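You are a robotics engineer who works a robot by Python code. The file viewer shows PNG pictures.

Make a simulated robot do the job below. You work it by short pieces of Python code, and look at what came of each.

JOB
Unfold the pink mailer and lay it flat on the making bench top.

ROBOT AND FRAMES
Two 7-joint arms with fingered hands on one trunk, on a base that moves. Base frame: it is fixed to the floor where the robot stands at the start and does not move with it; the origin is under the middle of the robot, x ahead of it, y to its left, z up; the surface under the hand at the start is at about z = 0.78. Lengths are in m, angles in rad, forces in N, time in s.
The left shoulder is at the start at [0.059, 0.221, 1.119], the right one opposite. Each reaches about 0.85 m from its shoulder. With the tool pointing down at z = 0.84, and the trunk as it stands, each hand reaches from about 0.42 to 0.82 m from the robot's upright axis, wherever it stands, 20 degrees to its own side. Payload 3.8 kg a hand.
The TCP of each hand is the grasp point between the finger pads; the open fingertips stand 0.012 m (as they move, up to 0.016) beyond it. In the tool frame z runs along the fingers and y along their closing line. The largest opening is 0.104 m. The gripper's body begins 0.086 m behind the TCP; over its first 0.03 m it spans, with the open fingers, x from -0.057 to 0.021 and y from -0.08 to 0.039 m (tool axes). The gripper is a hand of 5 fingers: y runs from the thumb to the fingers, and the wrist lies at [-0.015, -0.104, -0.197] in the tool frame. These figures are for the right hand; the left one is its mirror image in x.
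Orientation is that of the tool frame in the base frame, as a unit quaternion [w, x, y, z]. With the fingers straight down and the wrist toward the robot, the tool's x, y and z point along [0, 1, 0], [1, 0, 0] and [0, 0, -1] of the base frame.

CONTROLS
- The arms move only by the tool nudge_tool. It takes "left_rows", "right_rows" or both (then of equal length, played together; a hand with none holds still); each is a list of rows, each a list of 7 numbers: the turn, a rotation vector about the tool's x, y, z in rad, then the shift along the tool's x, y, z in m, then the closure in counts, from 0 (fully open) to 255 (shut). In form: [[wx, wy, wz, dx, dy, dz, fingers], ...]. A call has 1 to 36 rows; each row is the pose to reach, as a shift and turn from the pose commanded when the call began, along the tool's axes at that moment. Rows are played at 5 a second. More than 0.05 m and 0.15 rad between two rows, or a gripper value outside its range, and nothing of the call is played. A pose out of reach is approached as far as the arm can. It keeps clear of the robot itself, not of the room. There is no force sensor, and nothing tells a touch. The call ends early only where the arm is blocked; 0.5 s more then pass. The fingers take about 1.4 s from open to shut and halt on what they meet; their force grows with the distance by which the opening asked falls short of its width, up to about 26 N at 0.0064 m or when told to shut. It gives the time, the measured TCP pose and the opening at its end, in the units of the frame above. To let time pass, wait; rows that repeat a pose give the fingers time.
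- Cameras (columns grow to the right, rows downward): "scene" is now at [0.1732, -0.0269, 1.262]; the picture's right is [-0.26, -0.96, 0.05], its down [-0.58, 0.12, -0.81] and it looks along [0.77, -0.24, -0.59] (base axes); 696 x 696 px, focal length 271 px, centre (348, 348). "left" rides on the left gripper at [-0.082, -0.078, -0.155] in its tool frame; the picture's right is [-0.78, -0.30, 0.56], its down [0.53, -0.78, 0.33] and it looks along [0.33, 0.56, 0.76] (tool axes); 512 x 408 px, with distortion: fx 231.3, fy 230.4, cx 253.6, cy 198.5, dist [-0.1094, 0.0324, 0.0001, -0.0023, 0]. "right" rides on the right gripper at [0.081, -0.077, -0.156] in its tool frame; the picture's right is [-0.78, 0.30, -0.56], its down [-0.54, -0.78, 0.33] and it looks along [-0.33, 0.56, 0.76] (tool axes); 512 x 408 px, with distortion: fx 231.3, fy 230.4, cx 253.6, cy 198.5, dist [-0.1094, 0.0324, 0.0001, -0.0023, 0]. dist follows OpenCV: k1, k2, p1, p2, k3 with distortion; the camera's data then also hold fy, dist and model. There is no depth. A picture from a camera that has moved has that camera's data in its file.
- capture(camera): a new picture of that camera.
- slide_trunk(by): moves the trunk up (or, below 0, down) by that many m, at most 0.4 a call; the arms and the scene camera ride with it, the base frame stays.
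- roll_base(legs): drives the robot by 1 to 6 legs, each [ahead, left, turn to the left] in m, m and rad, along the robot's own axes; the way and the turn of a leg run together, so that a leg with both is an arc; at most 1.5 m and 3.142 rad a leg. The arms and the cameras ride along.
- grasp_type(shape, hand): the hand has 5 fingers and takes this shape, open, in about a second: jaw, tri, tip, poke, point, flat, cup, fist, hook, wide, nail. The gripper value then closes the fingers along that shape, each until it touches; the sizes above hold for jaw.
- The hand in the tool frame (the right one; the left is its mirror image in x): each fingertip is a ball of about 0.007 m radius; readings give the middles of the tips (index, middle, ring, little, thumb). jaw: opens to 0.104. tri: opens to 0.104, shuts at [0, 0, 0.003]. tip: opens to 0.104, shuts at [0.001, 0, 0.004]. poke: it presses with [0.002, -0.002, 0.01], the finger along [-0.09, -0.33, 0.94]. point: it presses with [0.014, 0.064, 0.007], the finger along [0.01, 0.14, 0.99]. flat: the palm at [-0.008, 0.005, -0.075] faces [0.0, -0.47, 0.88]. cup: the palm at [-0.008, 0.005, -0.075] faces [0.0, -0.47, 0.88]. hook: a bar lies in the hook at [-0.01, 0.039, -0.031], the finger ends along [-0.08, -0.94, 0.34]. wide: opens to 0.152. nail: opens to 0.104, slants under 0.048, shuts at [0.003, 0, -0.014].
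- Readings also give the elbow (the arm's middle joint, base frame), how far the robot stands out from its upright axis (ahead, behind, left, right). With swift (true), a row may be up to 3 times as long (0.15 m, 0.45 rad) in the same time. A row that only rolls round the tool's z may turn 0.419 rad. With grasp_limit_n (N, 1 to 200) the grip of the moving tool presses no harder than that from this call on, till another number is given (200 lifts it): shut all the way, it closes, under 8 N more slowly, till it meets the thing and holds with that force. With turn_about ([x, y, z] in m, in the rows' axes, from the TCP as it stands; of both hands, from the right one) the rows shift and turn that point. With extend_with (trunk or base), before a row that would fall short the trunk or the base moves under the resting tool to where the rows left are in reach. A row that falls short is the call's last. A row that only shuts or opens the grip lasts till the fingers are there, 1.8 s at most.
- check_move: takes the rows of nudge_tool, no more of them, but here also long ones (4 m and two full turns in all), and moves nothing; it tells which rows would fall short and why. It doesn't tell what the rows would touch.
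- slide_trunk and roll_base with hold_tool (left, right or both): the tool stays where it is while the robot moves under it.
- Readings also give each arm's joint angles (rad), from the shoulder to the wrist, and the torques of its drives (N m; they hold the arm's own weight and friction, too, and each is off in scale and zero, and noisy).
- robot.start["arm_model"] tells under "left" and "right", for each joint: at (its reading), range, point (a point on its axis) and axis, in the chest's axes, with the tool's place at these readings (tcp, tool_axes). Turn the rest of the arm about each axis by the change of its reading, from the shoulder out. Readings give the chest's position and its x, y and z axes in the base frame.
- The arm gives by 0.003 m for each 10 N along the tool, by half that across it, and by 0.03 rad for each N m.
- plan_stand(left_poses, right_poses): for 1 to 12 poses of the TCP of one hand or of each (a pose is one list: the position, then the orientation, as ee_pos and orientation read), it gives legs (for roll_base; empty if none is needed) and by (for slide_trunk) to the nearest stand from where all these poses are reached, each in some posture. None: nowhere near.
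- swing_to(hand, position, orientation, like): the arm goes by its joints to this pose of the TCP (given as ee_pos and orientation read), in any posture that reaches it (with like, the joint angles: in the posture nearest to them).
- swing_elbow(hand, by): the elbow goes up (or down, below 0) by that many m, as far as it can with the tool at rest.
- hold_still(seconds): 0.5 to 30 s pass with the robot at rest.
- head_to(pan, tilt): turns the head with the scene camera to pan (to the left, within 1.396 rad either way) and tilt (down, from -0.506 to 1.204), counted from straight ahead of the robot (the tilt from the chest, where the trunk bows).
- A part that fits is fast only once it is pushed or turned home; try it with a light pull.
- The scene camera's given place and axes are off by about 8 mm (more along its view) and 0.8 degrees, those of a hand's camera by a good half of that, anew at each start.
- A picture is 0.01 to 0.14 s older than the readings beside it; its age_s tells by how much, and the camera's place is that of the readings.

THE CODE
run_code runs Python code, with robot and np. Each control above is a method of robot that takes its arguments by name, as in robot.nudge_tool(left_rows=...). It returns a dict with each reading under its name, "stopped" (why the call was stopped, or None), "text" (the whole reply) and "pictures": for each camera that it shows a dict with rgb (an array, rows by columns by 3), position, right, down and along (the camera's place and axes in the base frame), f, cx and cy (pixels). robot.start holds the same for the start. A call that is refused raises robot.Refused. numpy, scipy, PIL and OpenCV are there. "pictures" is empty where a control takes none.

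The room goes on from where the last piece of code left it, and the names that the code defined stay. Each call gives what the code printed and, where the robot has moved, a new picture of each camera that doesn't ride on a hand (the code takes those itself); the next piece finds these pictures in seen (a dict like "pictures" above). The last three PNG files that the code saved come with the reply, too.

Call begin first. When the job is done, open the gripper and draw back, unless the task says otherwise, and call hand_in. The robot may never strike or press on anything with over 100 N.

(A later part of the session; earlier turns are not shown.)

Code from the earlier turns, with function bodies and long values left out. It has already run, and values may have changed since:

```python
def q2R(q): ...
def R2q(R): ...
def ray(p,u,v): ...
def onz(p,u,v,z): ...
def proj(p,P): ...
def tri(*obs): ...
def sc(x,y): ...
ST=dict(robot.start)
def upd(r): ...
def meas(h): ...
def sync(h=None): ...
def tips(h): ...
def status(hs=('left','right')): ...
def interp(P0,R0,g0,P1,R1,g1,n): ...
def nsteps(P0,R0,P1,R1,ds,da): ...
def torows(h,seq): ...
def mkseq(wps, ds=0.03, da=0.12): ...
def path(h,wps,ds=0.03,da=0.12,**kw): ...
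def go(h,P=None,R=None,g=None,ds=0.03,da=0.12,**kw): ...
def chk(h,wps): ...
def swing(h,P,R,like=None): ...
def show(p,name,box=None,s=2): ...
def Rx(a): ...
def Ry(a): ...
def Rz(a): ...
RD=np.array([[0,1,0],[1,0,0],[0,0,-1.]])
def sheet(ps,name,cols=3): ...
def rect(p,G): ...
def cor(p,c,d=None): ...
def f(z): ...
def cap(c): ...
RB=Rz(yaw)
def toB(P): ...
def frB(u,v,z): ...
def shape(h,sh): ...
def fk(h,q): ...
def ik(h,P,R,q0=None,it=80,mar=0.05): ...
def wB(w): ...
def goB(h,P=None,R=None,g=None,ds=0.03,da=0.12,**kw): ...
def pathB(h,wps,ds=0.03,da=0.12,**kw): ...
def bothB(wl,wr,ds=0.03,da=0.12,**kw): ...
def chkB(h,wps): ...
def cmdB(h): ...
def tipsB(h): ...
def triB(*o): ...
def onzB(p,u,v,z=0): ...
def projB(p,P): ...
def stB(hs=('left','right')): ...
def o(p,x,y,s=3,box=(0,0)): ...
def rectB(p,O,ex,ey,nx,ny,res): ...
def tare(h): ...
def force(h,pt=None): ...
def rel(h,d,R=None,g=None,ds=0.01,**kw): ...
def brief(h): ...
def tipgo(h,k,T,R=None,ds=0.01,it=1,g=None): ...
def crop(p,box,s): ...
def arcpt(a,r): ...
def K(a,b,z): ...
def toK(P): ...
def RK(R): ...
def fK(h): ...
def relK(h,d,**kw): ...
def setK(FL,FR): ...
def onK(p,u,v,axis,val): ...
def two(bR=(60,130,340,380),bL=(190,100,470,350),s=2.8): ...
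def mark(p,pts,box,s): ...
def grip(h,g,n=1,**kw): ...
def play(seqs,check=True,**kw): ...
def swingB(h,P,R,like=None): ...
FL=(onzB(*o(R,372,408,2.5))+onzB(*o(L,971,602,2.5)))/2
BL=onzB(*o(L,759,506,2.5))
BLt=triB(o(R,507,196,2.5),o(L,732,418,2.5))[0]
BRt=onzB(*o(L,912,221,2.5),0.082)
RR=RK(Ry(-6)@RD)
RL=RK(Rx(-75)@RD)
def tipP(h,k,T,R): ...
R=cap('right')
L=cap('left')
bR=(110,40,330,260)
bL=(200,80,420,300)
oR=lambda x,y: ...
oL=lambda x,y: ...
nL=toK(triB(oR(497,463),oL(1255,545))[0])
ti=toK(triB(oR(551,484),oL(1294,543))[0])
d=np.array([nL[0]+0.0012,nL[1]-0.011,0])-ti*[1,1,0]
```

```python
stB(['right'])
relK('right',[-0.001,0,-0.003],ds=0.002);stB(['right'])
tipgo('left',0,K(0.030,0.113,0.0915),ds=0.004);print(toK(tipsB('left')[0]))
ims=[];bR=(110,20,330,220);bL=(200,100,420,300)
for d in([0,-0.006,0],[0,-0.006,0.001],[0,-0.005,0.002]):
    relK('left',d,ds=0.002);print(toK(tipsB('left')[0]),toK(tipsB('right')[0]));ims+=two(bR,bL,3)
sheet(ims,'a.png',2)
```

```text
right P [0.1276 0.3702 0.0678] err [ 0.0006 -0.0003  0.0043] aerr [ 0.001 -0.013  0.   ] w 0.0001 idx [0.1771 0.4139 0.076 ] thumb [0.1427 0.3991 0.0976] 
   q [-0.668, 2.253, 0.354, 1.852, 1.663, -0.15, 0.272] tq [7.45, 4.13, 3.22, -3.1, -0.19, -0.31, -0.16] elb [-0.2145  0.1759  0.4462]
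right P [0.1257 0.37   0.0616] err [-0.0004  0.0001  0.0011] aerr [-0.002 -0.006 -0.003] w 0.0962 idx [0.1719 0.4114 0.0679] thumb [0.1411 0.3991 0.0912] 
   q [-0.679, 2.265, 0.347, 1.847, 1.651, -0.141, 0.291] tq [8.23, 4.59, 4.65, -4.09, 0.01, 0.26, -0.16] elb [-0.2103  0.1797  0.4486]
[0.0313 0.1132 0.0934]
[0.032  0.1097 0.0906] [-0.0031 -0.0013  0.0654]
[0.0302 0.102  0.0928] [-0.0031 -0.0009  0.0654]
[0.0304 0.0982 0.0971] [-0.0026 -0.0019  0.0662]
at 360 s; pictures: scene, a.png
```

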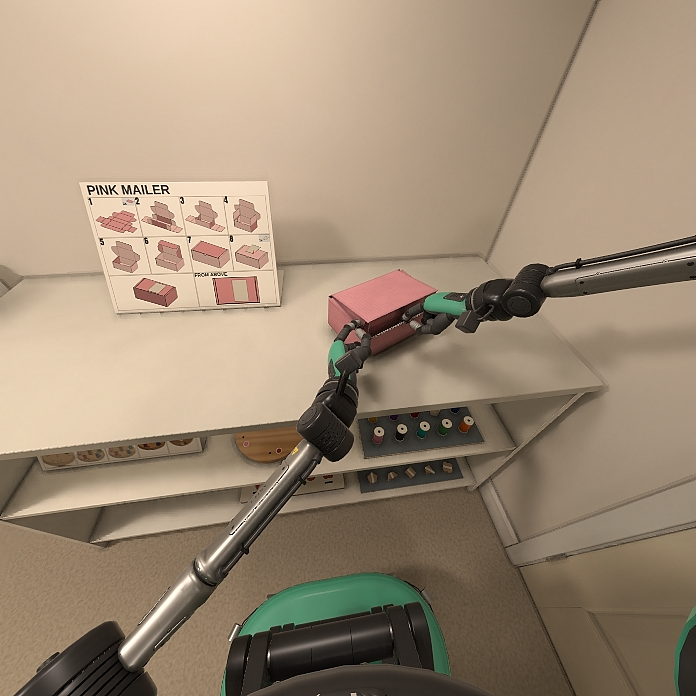

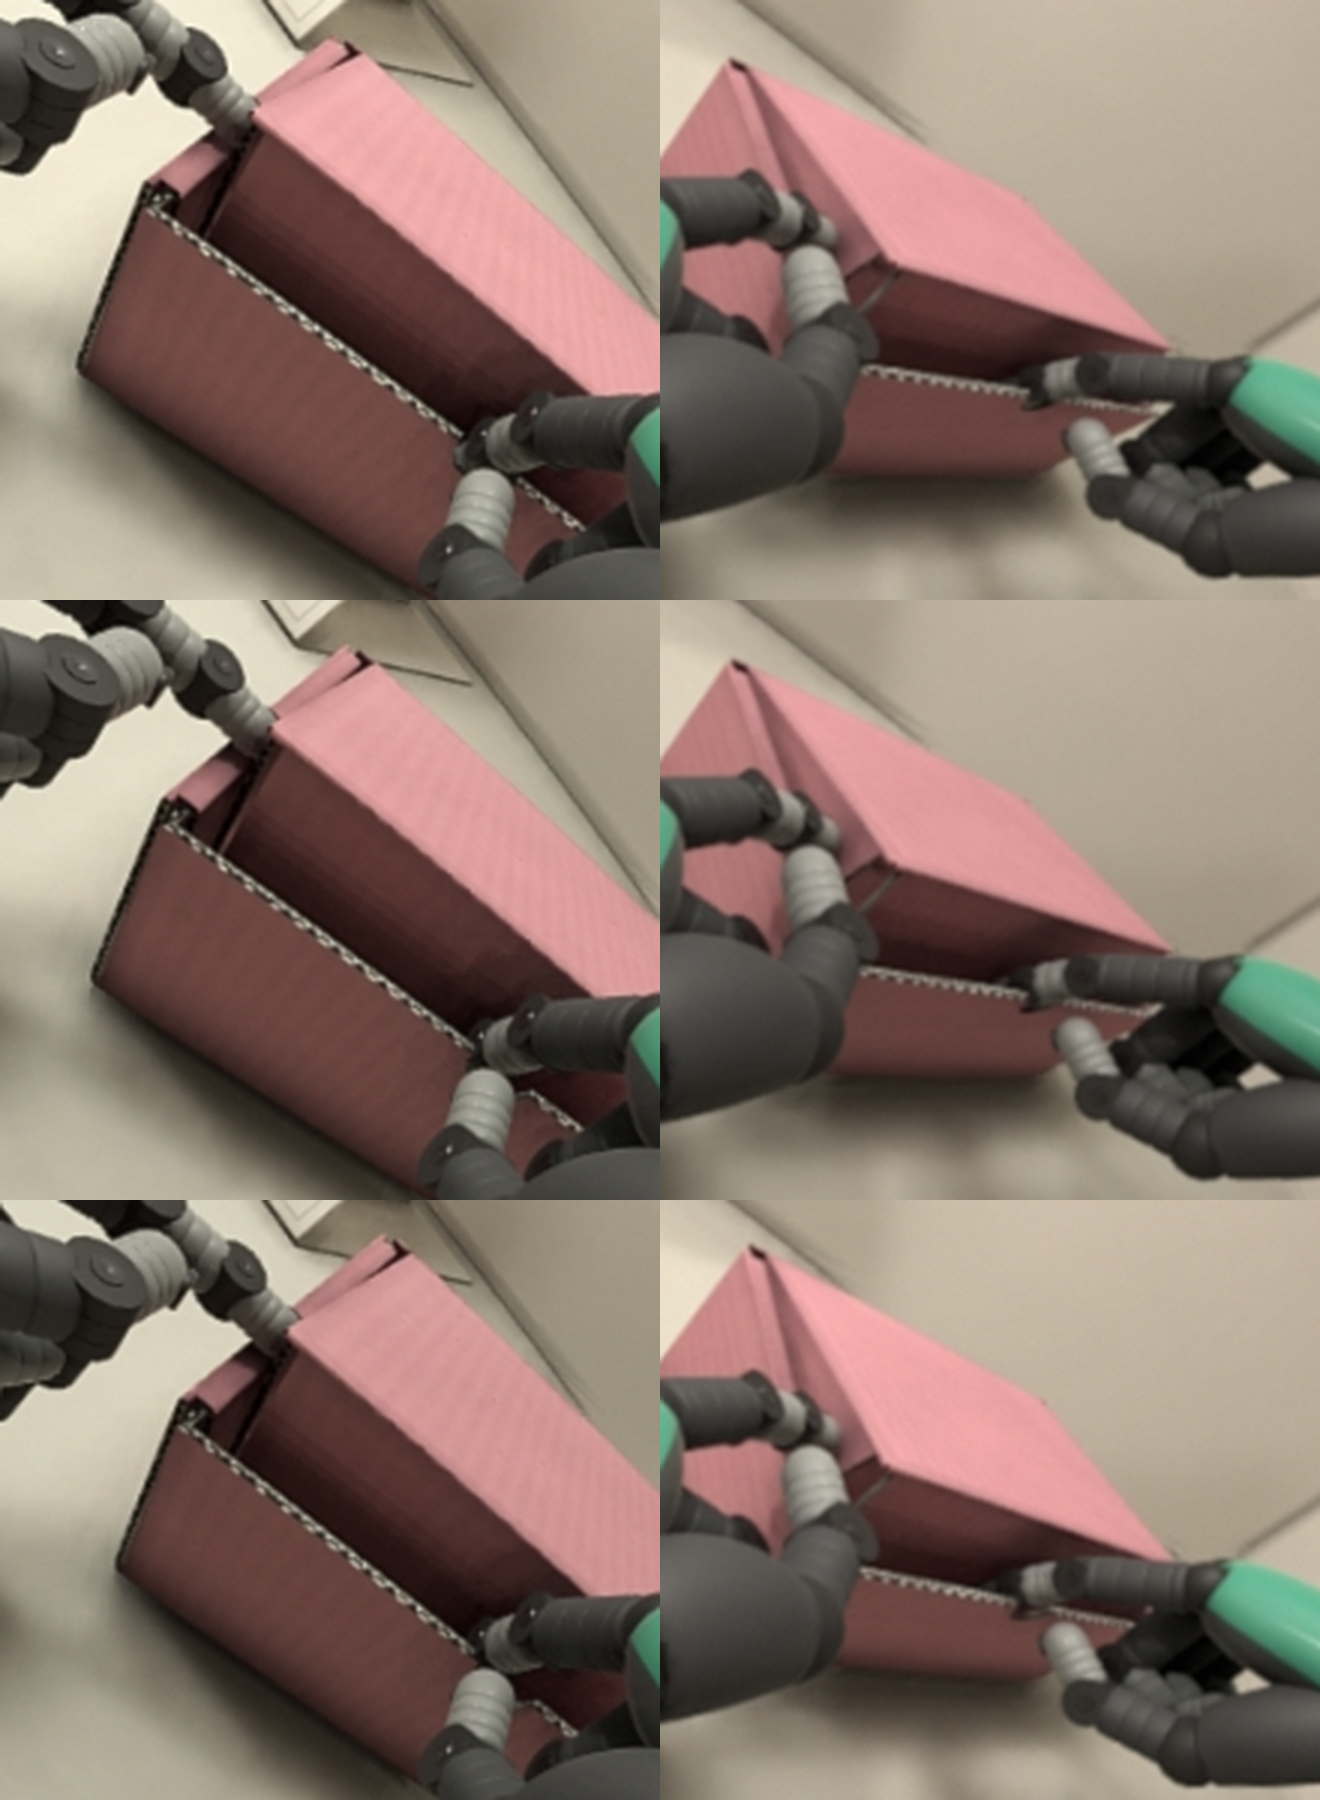

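```python
relK('left',[0,0.025,0.002],ds=0.008)
relK('right',[-0.003,0,0.035],ds=0.006);relK('right',[-0.02,-0.01,0.03],ds=0.015)
shape('right','tip');grip('right',170,2)
goB('right',K(-0.03,-0.05,0.15),RK(Ry(-22)@RD));stB(['right'])
upd(robot.swing_elbow(hand='right',by=-0.2));stB(['right'])
R=cap('right');L=cap('left');show(R,'r.png',s=2.5);show(L,'l.png',s=2.5)
```

```text
tip 0.0972 [[0.0011, 0.0588, 0.0016], [-0.009, -0.004, -0.0471], [-0.025, -0.0079, -0.058], [-0.0358, -0.0095, -0.0628], [0.0007, -0.0548, 0.0022]]
right P [0.1736 0.3533 0.1486] err [-0.0007 -0.0021 -0.0014] aerr [ 0.001  0.001 -0.002] w 0.0342 idx [0.1946 0.3654 0.1538] thumb [0.1544 0.3425 0.1364] 
   q [-0.717, 1.997, 0.618, 1.799, 1.927, -0.182, -0.171] tq [8.6, 4.64, 7.47, -2.79, 0.04, 1.04, -0.13] elb [-0.2546  0.1388  0.4054]
right P [0.1733 0.3534 0.1491] err [-0.001  -0.002  -0.0009] aerr [-0.    -0.001 -0.002] w 0.0342 idx [0.1943 0.3655 0.1543] thumb [0.1541 0.3426 0.1368] 
   q [-1.033, 1.885, 1.028, 1.803, 1.667, -0.325, -0.037] tq [8.61, 2.38, 7.92, -1.24, 0.16, 1.01, -0.2] elb [-0.2615  0.1268  0.362 ]
at 369 s; pictures: scene, r.png, l.png
```

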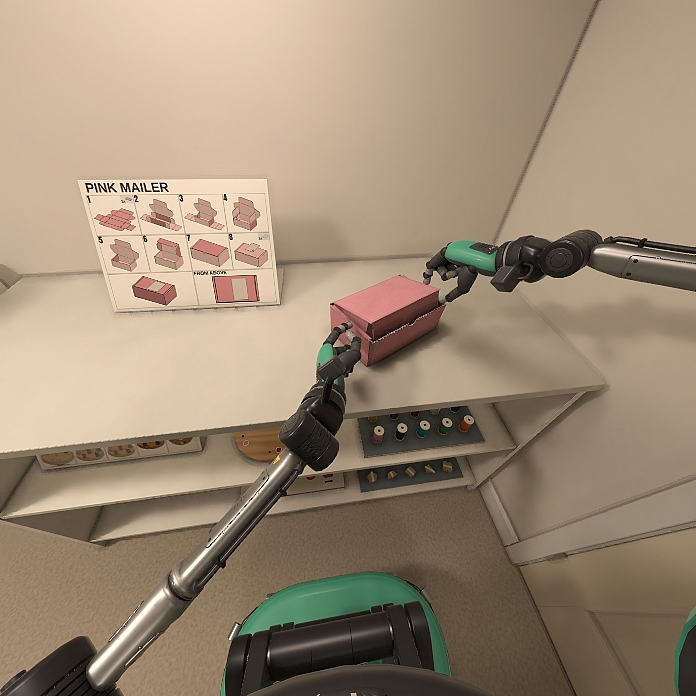

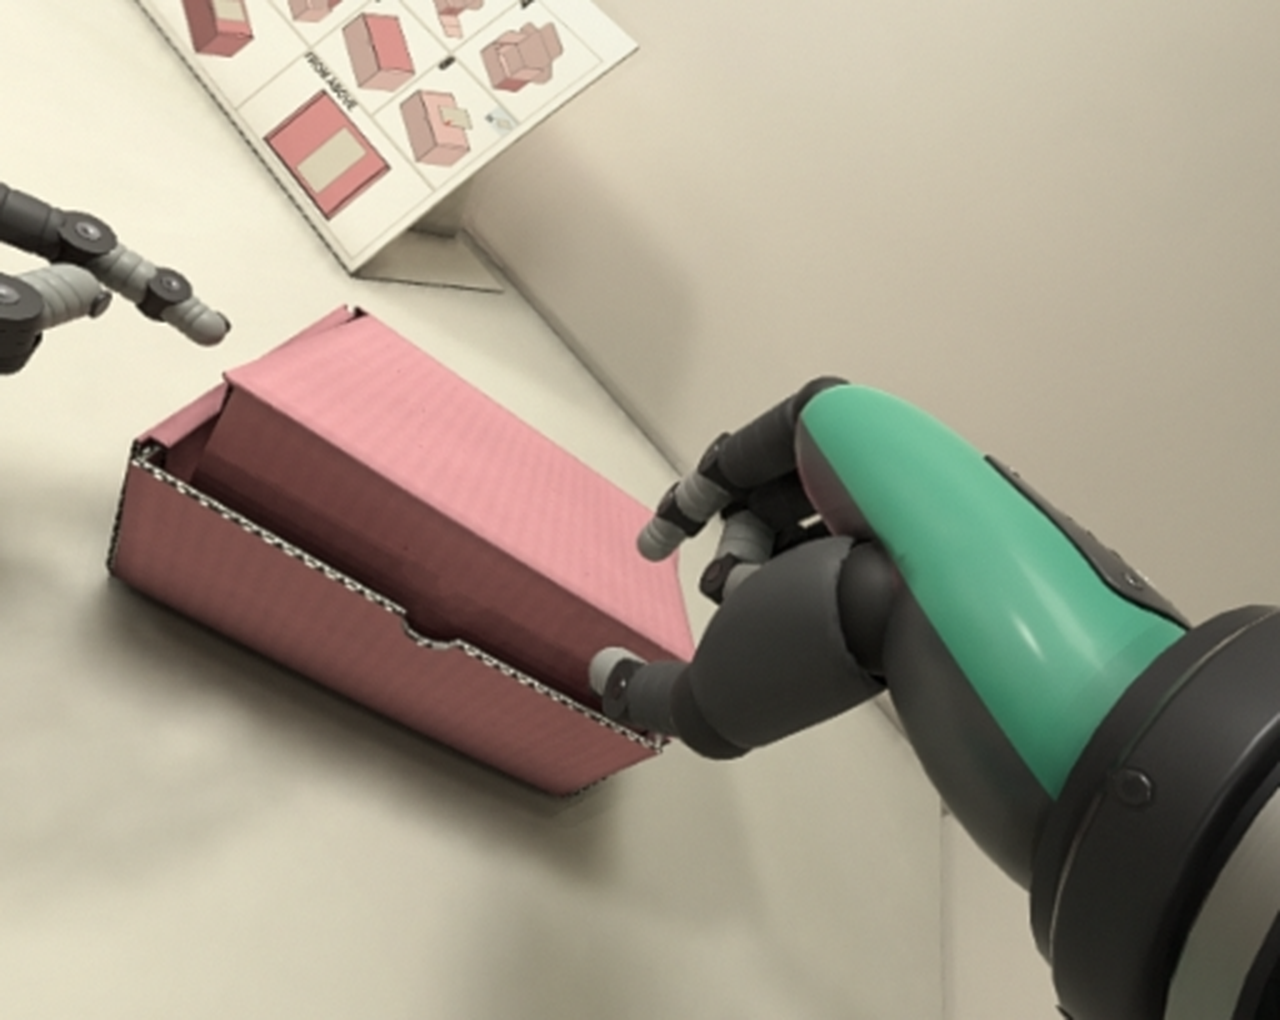

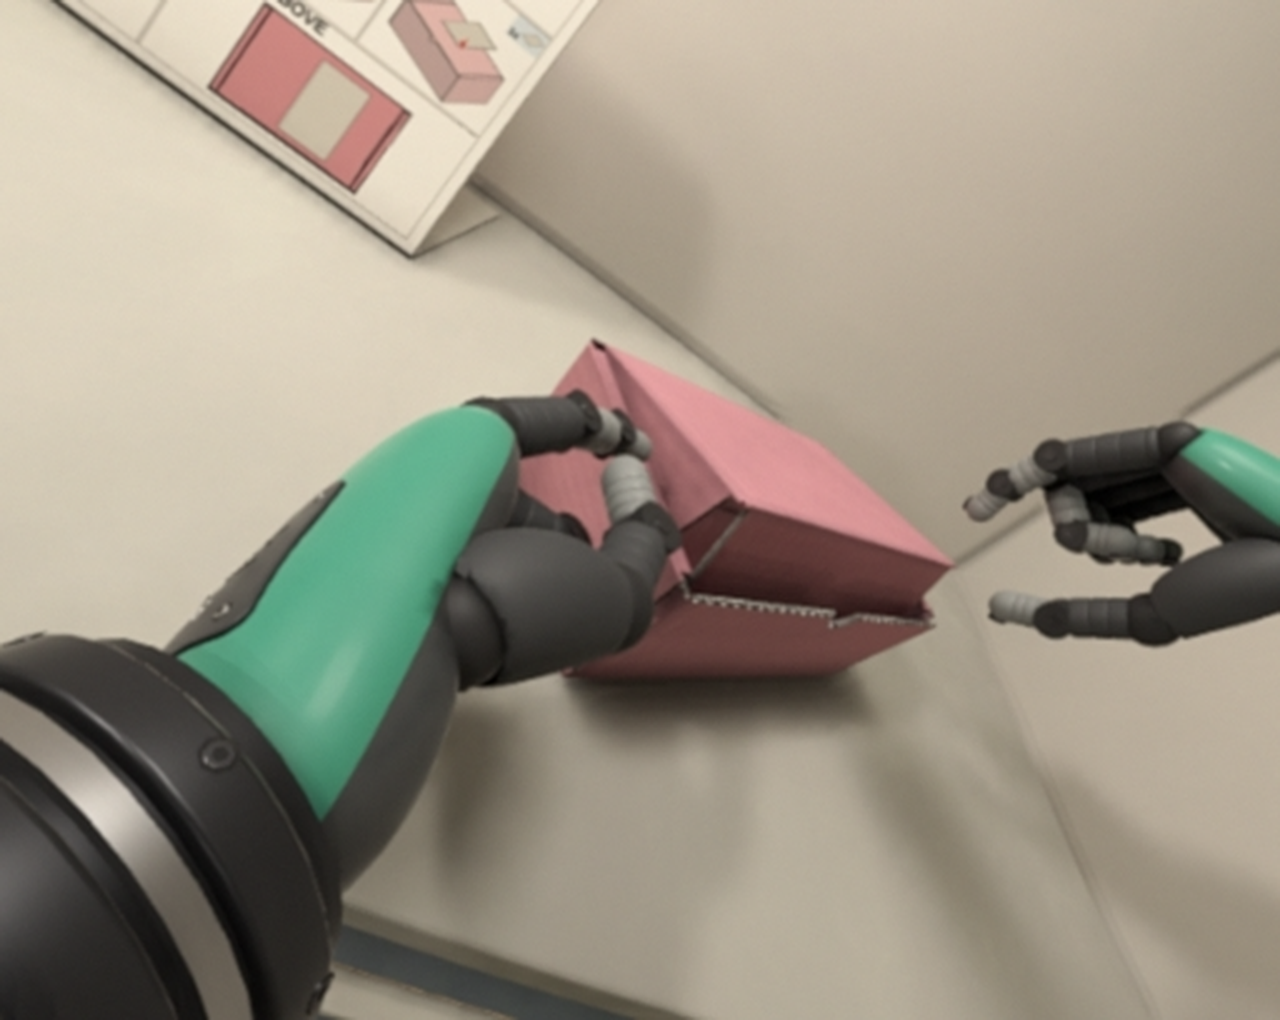

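```python
FL=(onzB(*o(R,108,571,2.5))+onzB(*o(L,565,675,2.5)))/2;FR=onzB(*o(R,567,797,2.5));print(onzB(*o(R,108,571,2.5)),onzB(*o(L,565,675,2.5)),FR,onzB(*o(L,833,674,2.5)))
setK(FL,FR)
print('BLt',toK(triB(o(R,345,306,2.5),o(L,591,342,2.5))[0]),'lidFL',toK(triB(o(R,225,375,2.5),o(L,737,503,2.5))[0]),'wallFLt',toK(triB(o(R,131,462,2.5),o(L,689,599,2.5))[0]),'wallFRt',toK(triB(o(R,660,752,2.5),o(L,934,627,2.5))[0]),'notch',toK(triB(o(R,403,615,2.5),o(L,833,614,2.5))[0]))
RR=RK(Ry(-25)@RD)
q,e,pts=ik('right',frB(*K(-0.02,-0.03,0.24)),RB@RR,[1.0,1.1,-1.0,1.8,0.5,-0.5,0.9]);print(q,e,toB(pts[3]))
goB('right',K(-0.03,-0.04,0.24));swingB('right',K(-0.02,-0.03,0.24),RR,[float(x) for x in q]);stB(['right']);sync('right')
goB('right',K(-0.015,-0.03,0.12),RR,g=195);stB(['right'])
```

```text
[0.1075 0.4994 0.    ] [0.1104 0.4973 0.    ] [0.2167 0.2967 0.    ] [0.2165 0.2971 0.    ]
{'o': array([0.1628, 0.3975, 0.    ]), 'yaw': 28.117754830208415} 0.22867155517901308
BLt [0.1387 0.1158 0.0833] lidFL [0.0155 0.1044 0.1114] wallFLt [-0.008   0.112   0.0801] wallFRt [-0.0083 -0.1097  0.0805] notch [-0.0074  0.0119  0.0804]
[ 1.411   1.3294 -1.0834  1.9086  1.46   -0.6683  0.0988] 9.090740246692778e-06 [-0.2811  0.12    0.3175]
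right P [0.1589 0.3616 0.2395] err [-0.0004  0.     -0.0005] aerr [ 0.002 -0.005  0.   ] w 0.0342 idx [0.1799 0.3731 0.246 ] thumb [0.1401 0.3517 0.226 ] 
   q [-1.18, 1.777, 1.485, 1.923, 1.545, -0.578, 0.117] tq [7.52, 0.75, 8.27, -1.7, 0.06, 1.0, -0.09] elb [-0.2811  0.1184  0.3433]
right P [0.1594 0.3659 0.1204] err [-0.0044  0.0019  0.0004] aerr [-0.003  0.002  0.001] w 0.0224 idx [0.1751 0.3751 0.1244] thumb [0.1448 0.3581 0.1091] 
   q [-0.972, 1.852, 0.902, 1.908, 1.244, -0.211, 0.37] tq [7.58, 3.5, 8.45, -1.44, -0.09, 0.93, -0.08] elb [-0.2726  0.1223  0.3518]
at 377 s; pictures: scene
```

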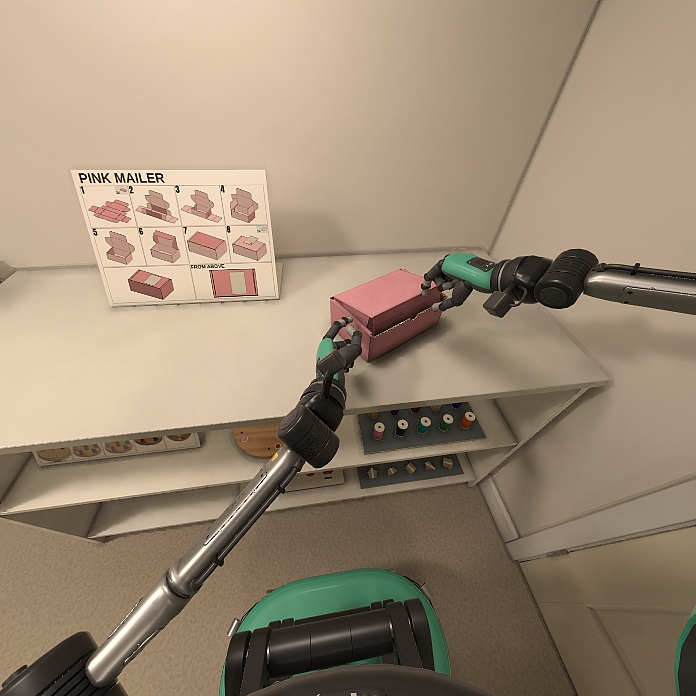

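```python
sync();print(ST['chest position'],ST['trunk travel left (down, up)'],toK(tipsB('left')[0]))
tipgo('right',0,K(0.003,-0.03,0.092),RR,ds=0.008,it=2);print(toK(tipsB('right'))[[0,4]])
bR=(120,110,340,330);bL=(230,130,450,350)
ims=two(bR,bL,3.2)
relK('right',[0.001,0,-0.012],ds=0.003);print(toK(tipsB('right'))[[0,4]])
relK('right',[0.0,0,-0.011],ds=0.003);print(toK(tipsB('right'))[[0,4]])
ims+=two(bR,bL,3.2);sheet(ims,'a.png',2)
```

```text
[-0.0291, -0.1934, 1.1133] [-0.189, 0.268] [0.0452 0.1313 0.0972]
[[ 0.0021 -0.03    0.0916]
 [-0.033  -0.0304  0.0756]]
[[ 0.0033 -0.0293  0.0817]
 [-0.0321 -0.0301  0.0657]]
[[ 0.0033 -0.0298  0.0707]
 [-0.0321 -0.0306  0.0547]]
at 381 s; pictures: scene, a.png
```

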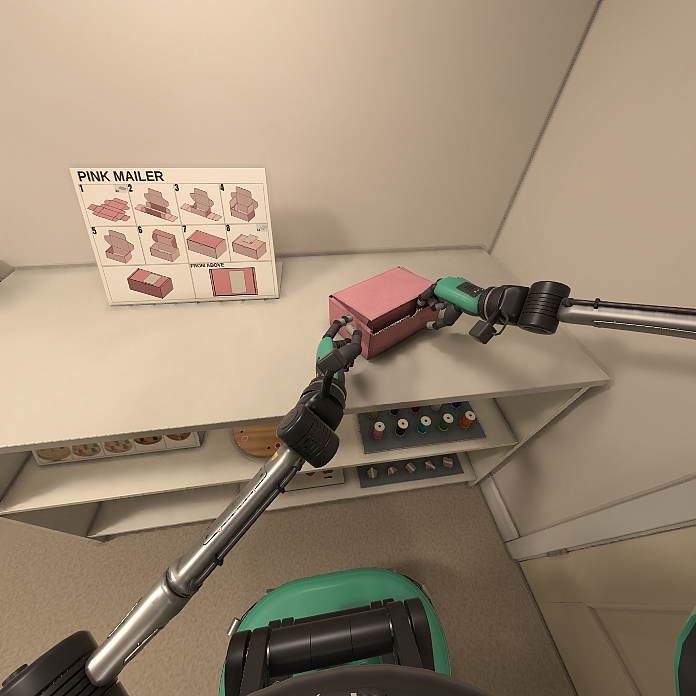

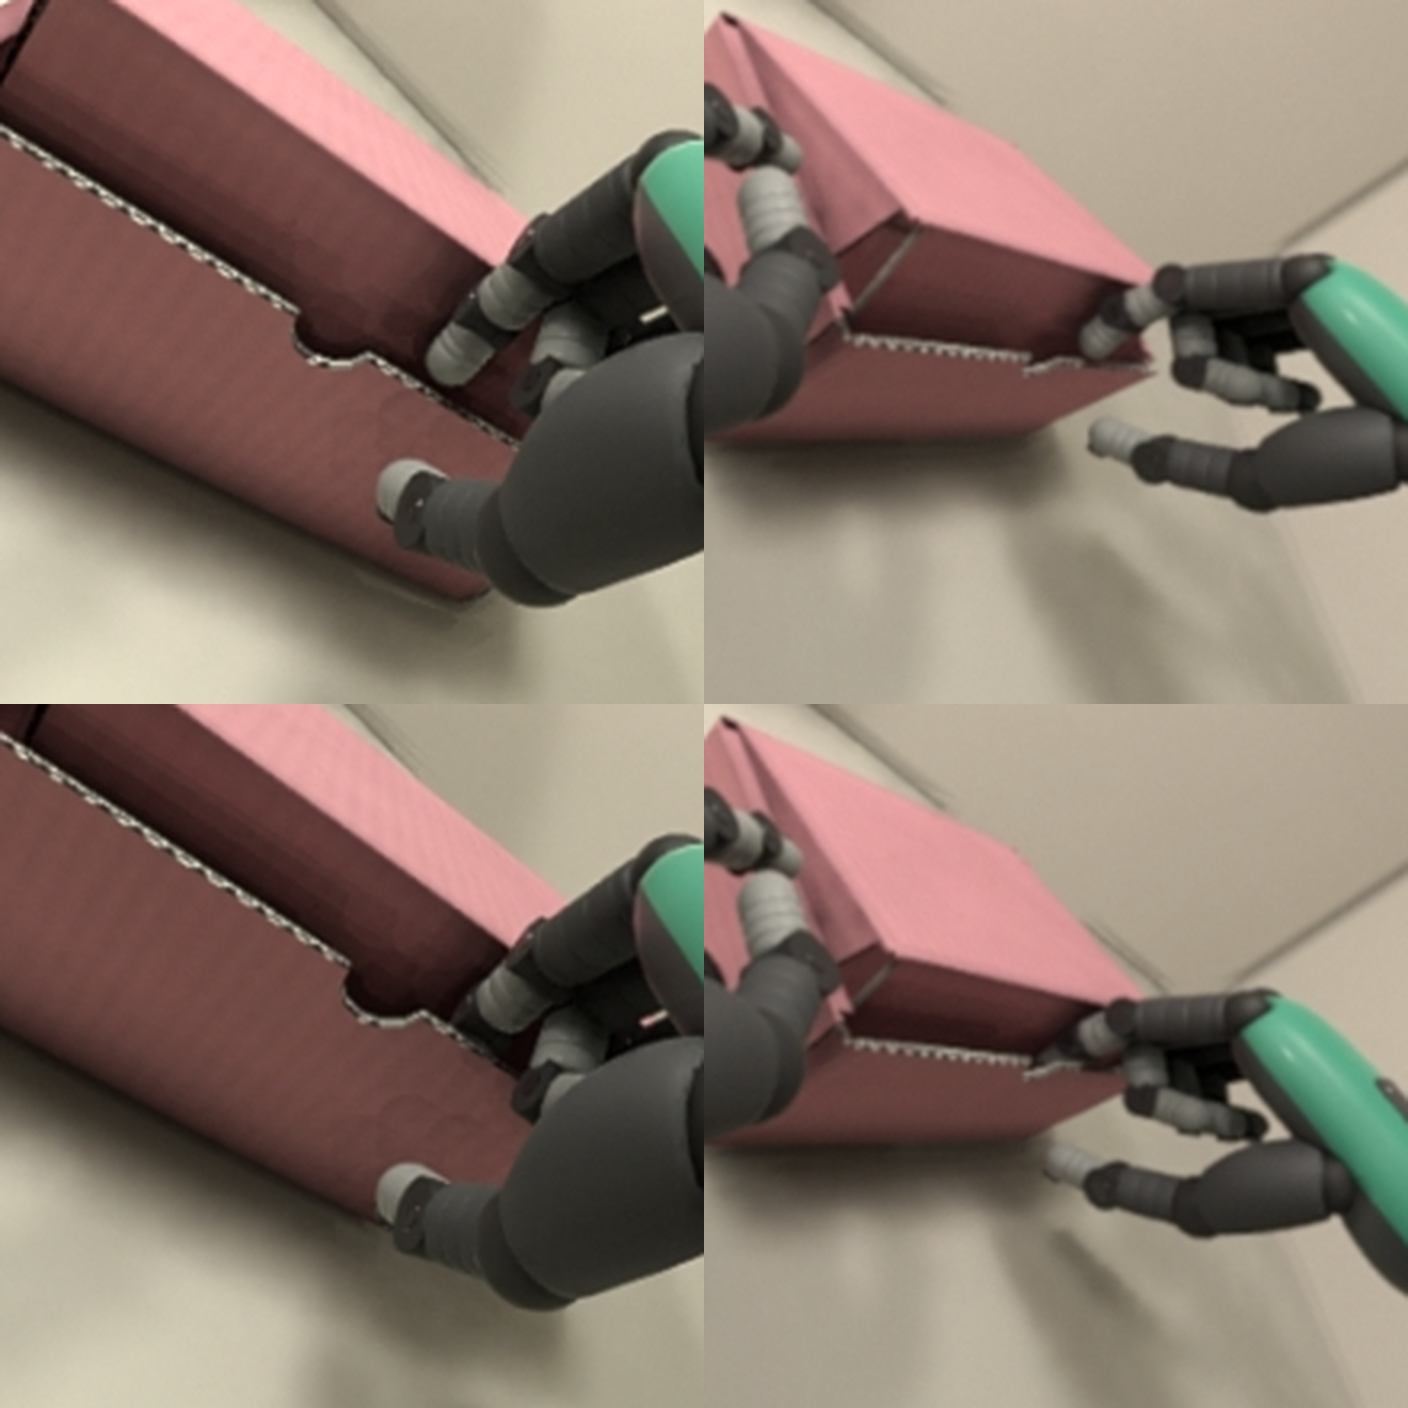

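```python
RR=RK(Rx(18)@Ry(-22)@RD)
Tt=K(0.002,-0.03,0.069)
goB('right',Tt-RR@np.array([0,0.019,0.0045]),RR,ds=0.004,da=0.06)
goB('right',Tt-RR@np.array([0,0.008,0.0045]),RR,g=245,ds=0.0015,grasp_limit_n=20)
grip('right',255,3);print(toK(tipsB('right'))[[0,4]],ST['right_width']);stB(['right'])
relK('left',[-0.04,0.04,0.03],ds=0.015);shape('left','tip')
RL=RK(Rz(-50)@Ry(-45)@RD)
tipgo('left',4,K(-0.03,0.09,0.11),RL,ds=0.02);stB(['left'])
R=cap('right');L=cap('left');show(R,'r.png',s=2.5);show(L,'l.png',s=2.5);print('cams',toK(toB(L['position'])),toK(toB(R['position'])))
```

```text
[[ 0.007  -0.0331  0.0715]
 [-0.006  -0.0319  0.0712]] 0.016
right P [0.1754 0.3659 0.0696] err [ 0.0045 -0.0015 -0.0005] aerr [ 0.005 -0.005  0.   ] w 0.016 idx [0.1846 0.3716 0.0715] thumb [0.1725 0.3665 0.0712] 
   q [-0.798, 2.22, 0.365, 1.632, 0.915, 0.33, 1.225] tq [10.09, 4.56, 5.4, -4.12, 0.23, 0.45, -0.12] elb [-0.2012  0.1721  0.404 ]
tip 0.093 [[-0.0004, 0.0579, 0.0028], [0.0094, -0.004, -0.048], [0.0241, -0.0078, -0.0569], [0.0355, -0.0087, -0.0621], [-0.0009, -0.0557, 0.0026]]
left P [0.1273 0.4492 0.1517] err [-0.0019 -0.0004  0.0005] aerr [-0.002  0.    -0.   ] w 0.0956 idx [0.1669 0.4329 0.1907] thumb [0.0885 0.4647 0.108 ] 
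   q [1.011, 0.136, -1.204, 1.772, -0.377, -1.086, 1.133] tq [8.7, -3.27, 8.93, 2.9, -0.71, 0.56, 0.08] elb [-0.1468  0.8521  0.1378]
cams [-0.1719  0.1388  0.2114] [-0.1345  0.0079  0.1995]
at 391 s; pictures: scene, r.png, l.png
```

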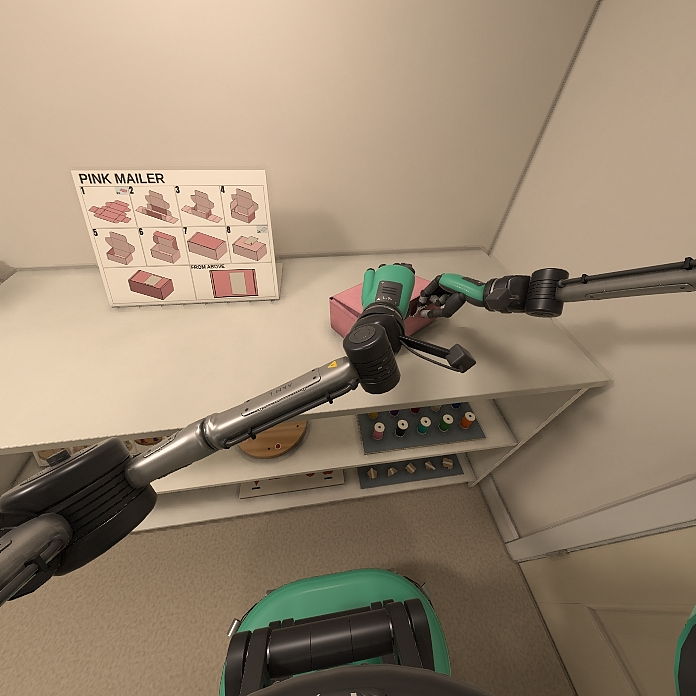

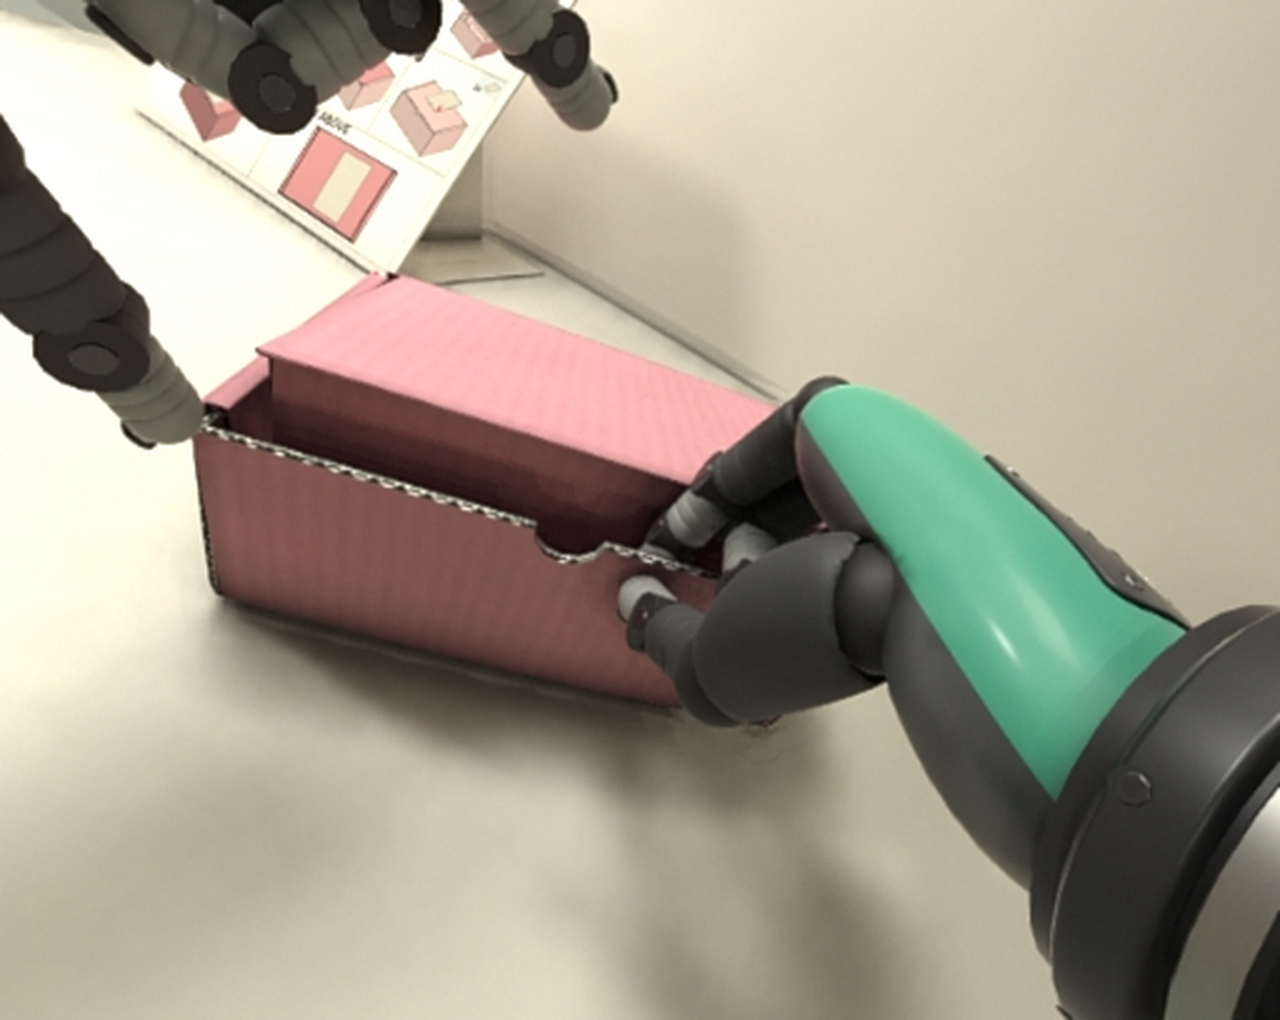

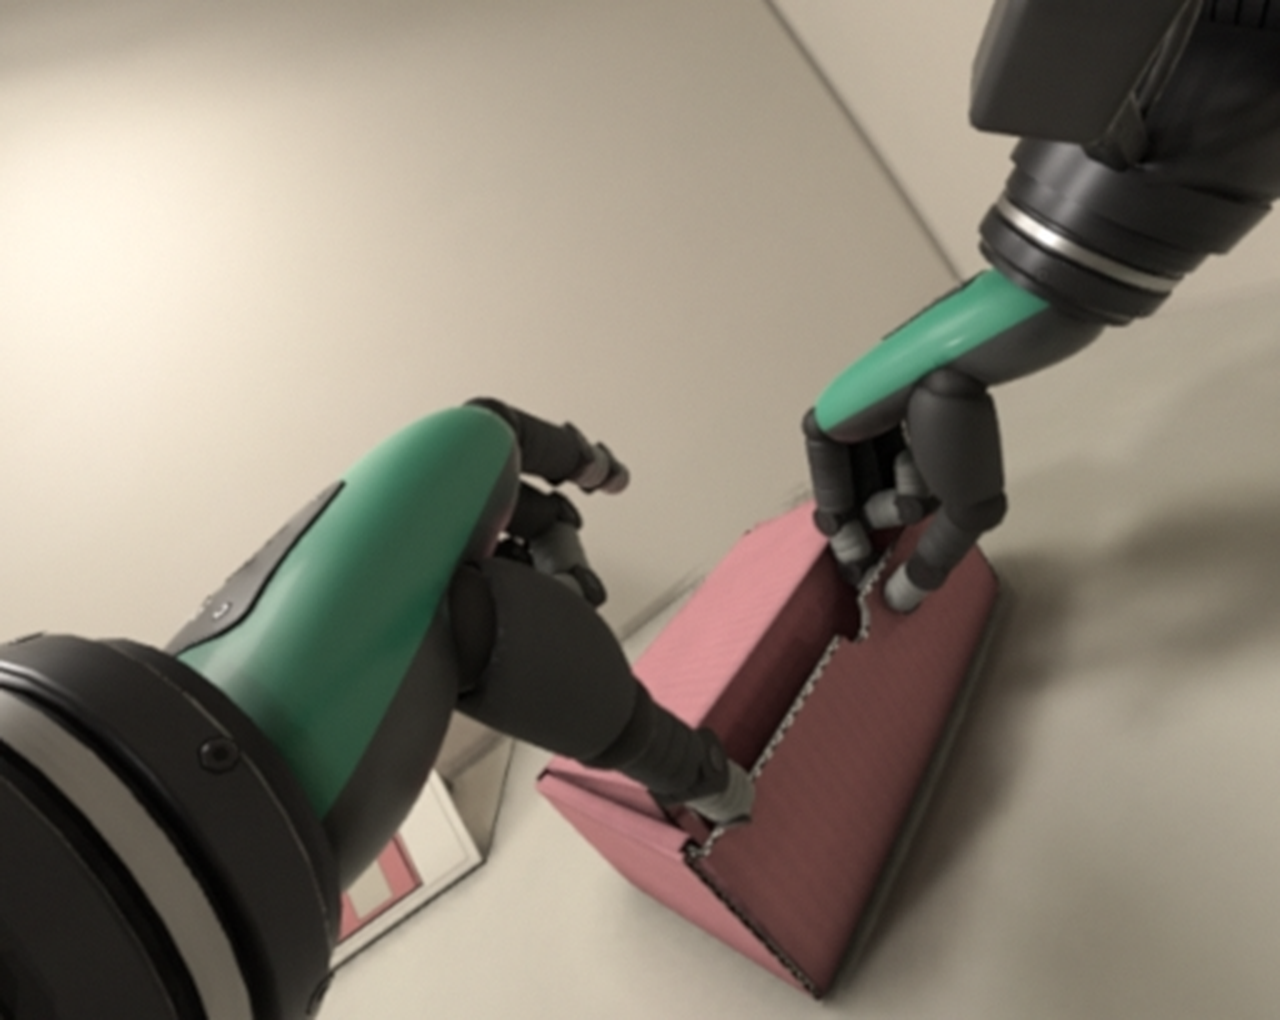

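```python
tare('right');relK('right',[0,0,-0.011],ds=0.003);stB(['right']);print(fK('right'))
R=cap('right');L=cap('left');show(R,'r.png',s=2.5);show(L,'l.png',s=2.5)
```

```text
right P [0.1758 0.3641 0.0665] err [ 0.0049 -0.0032  0.0074] aerr [ 0.011 -0.015 -0.001] w 0.0157 idx [0.185  0.3698 0.0686] thumb [0.1735 0.3639 0.0694] 
   q [-0.846, 2.211, 0.4, 1.611, 0.927, 0.335, 1.196] tq [5.42, 4.57, 2.44, -2.42, -0.31, -0.63, -0.38] elb [-0.1994  0.1708  0.3994]
[-0.3 -0.5 -8. ]
at 395 s; pictures: scene, r.png, l.png
```

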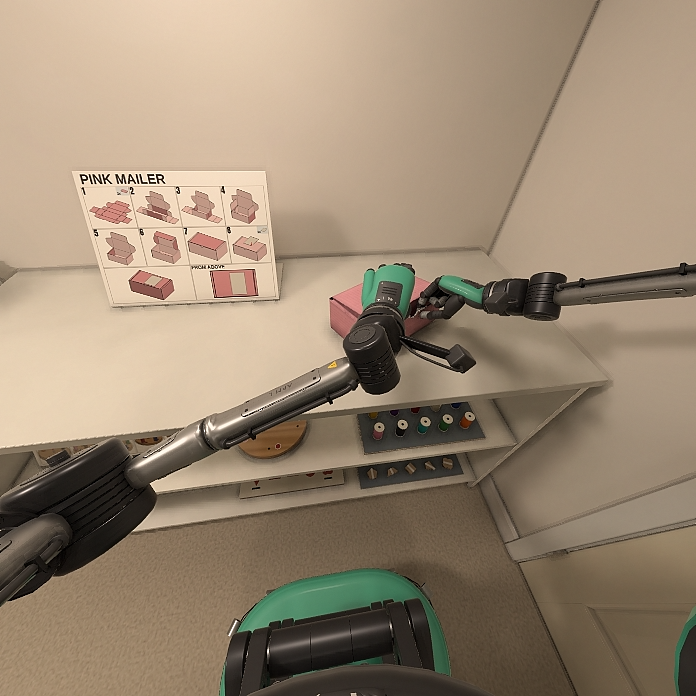

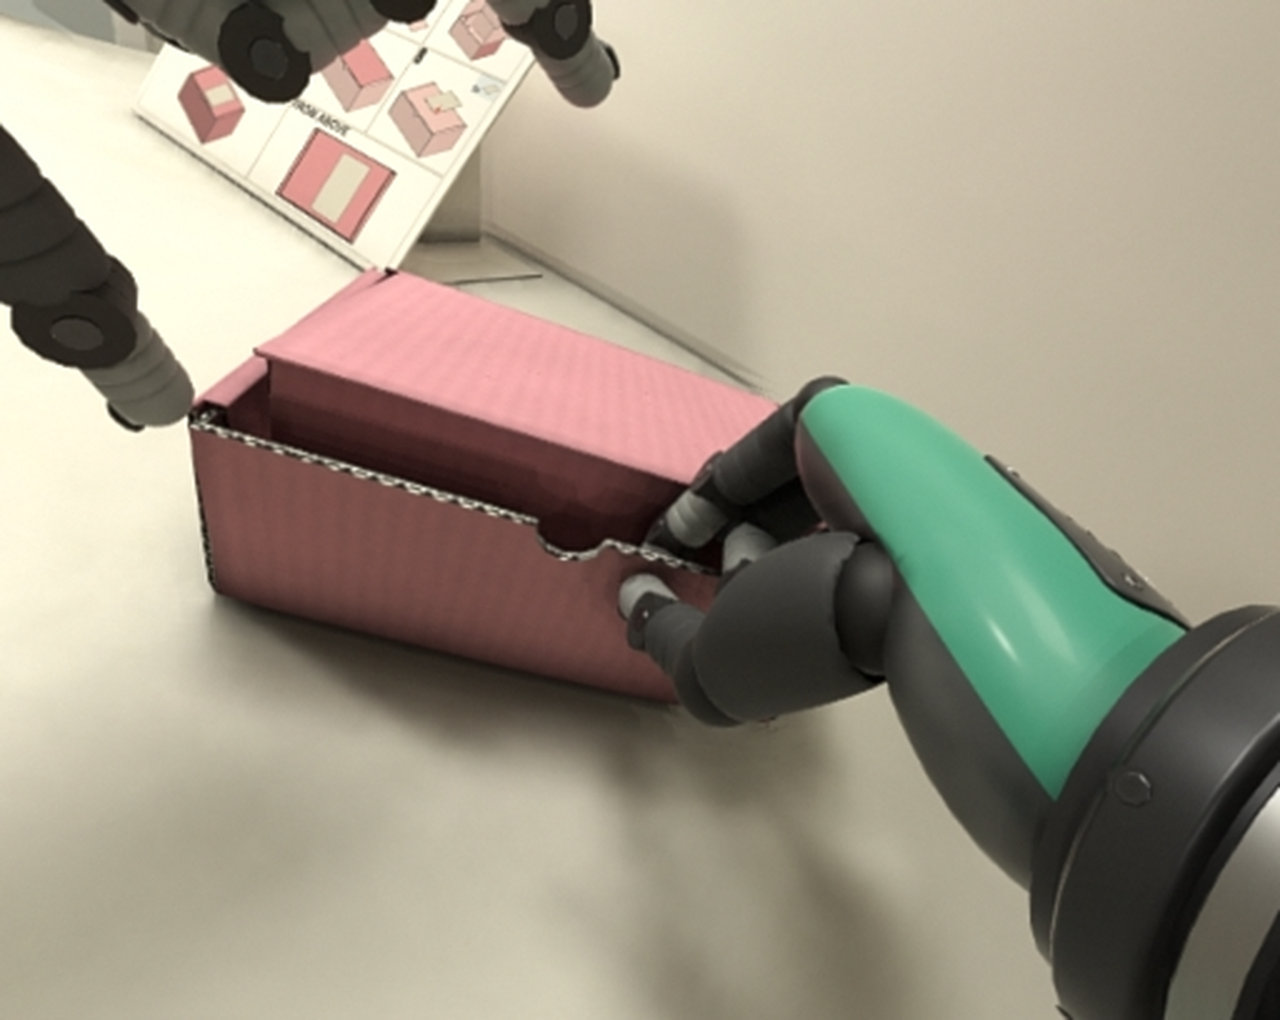

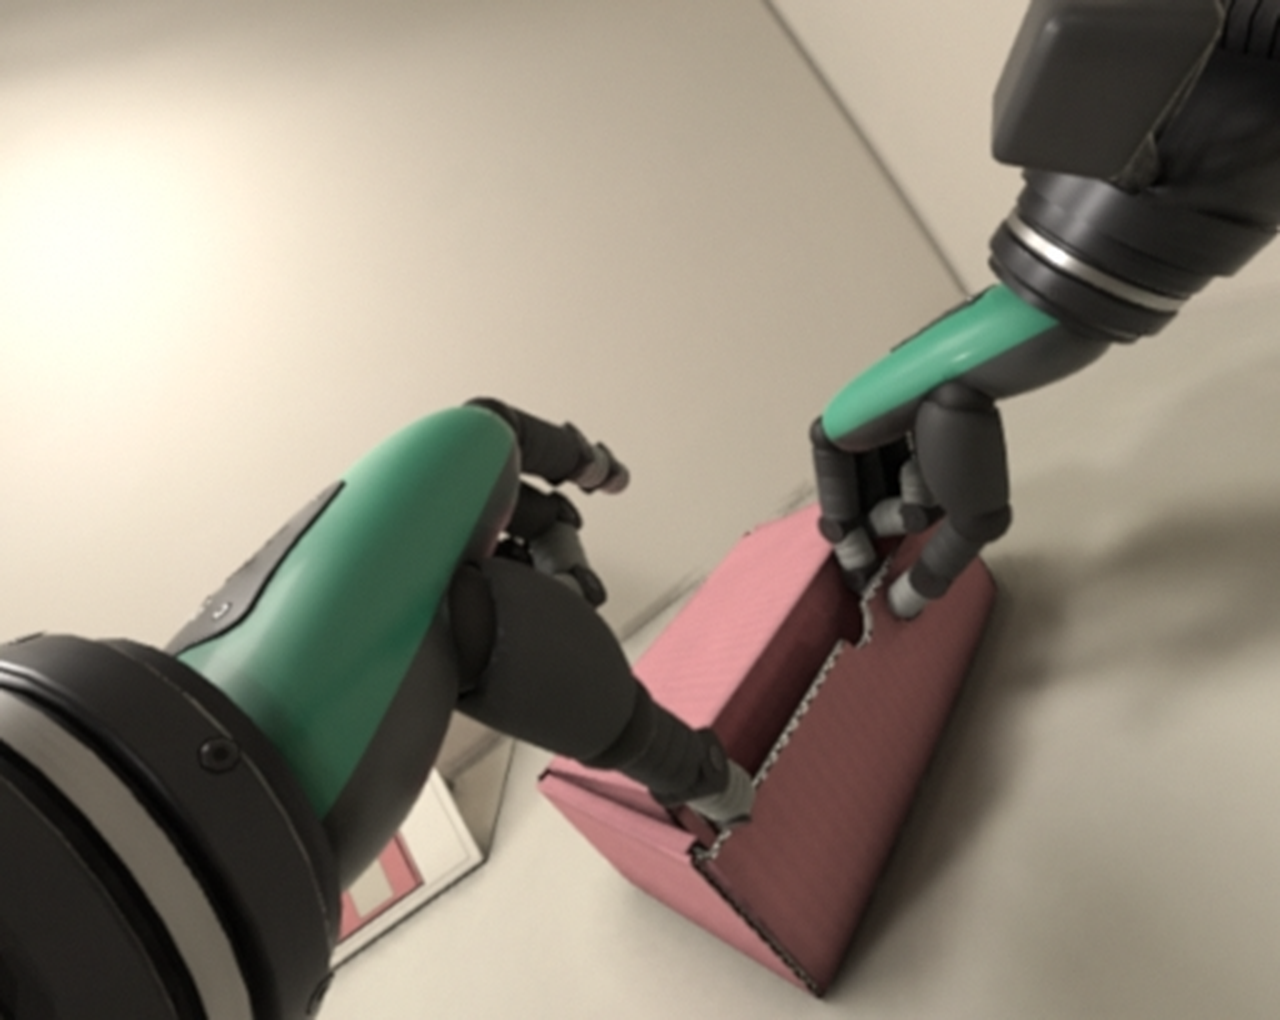

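```python
FL=(onzB(*o(R,216,594,2.5))+onzB(*o(L,823,998,2.5)))/2;FR=onzB(*o(L,998,590,2.5));print(onzB(*o(R,216,594,2.5)),onzB(*o(L,823,998,2.5)),FR)
setK(FL,FR)
print('lidFL',onK(*o(R,255,350,2.5),1,0.104),'flap',onK(*o(R,271,365,2.5),1,0.097),onK(*o(R,273,435,2.5),1,0.097),'wall',onK(*o(R,195,427,2.5),2,0.08),'BLt',toK(triB(o(R,372,268,2.5),o(L,537,782,2.5))[0]))
tipgo('left',4,K(-0.015,0.05,0.10),ds=0.012);tipgo('left',4,K(0.003,0.05,0.091),ds=0.005);print(toK(tipsB('left')[4]))
bR=(60,70,330,290);bL=(200,140,470,360)
ims=two(bR,bL,2.8)
relK('left',[0.008,0,-0.001],ds=0.002);print(toK(tipsB('left')[4]));ims+=two(bR,bL,2.8)
relK('left',[0.006,0,0.0],ds=0.002);print(toK(tipsB('left')[4]));ims+=two(bR,bL,2.8)
sheet(ims,'a.png',2)
```

```text
[0.1104 0.4907 0.    ] [0.1114 0.4934 0.    ] [0.2269 0.3003 0.    ]
{'o': array([0.1689, 0.3961, 0.    ]), 'yaw': 31.167279872152093} 0.22411444186422824
lidFL [0.0176 0.104  0.0942] flap [0.0133 0.097  0.0935] [0.0146 0.097  0.0672] wall [-0.0074  0.1077  0.08  ] BLt [0.1379 0.113  0.0836]
[0.0029 0.0494 0.0905]
[0.0071 0.0491 0.0895]
[0.0111 0.0534 0.0892]
at 404 s; pictures: scene, a.png
```

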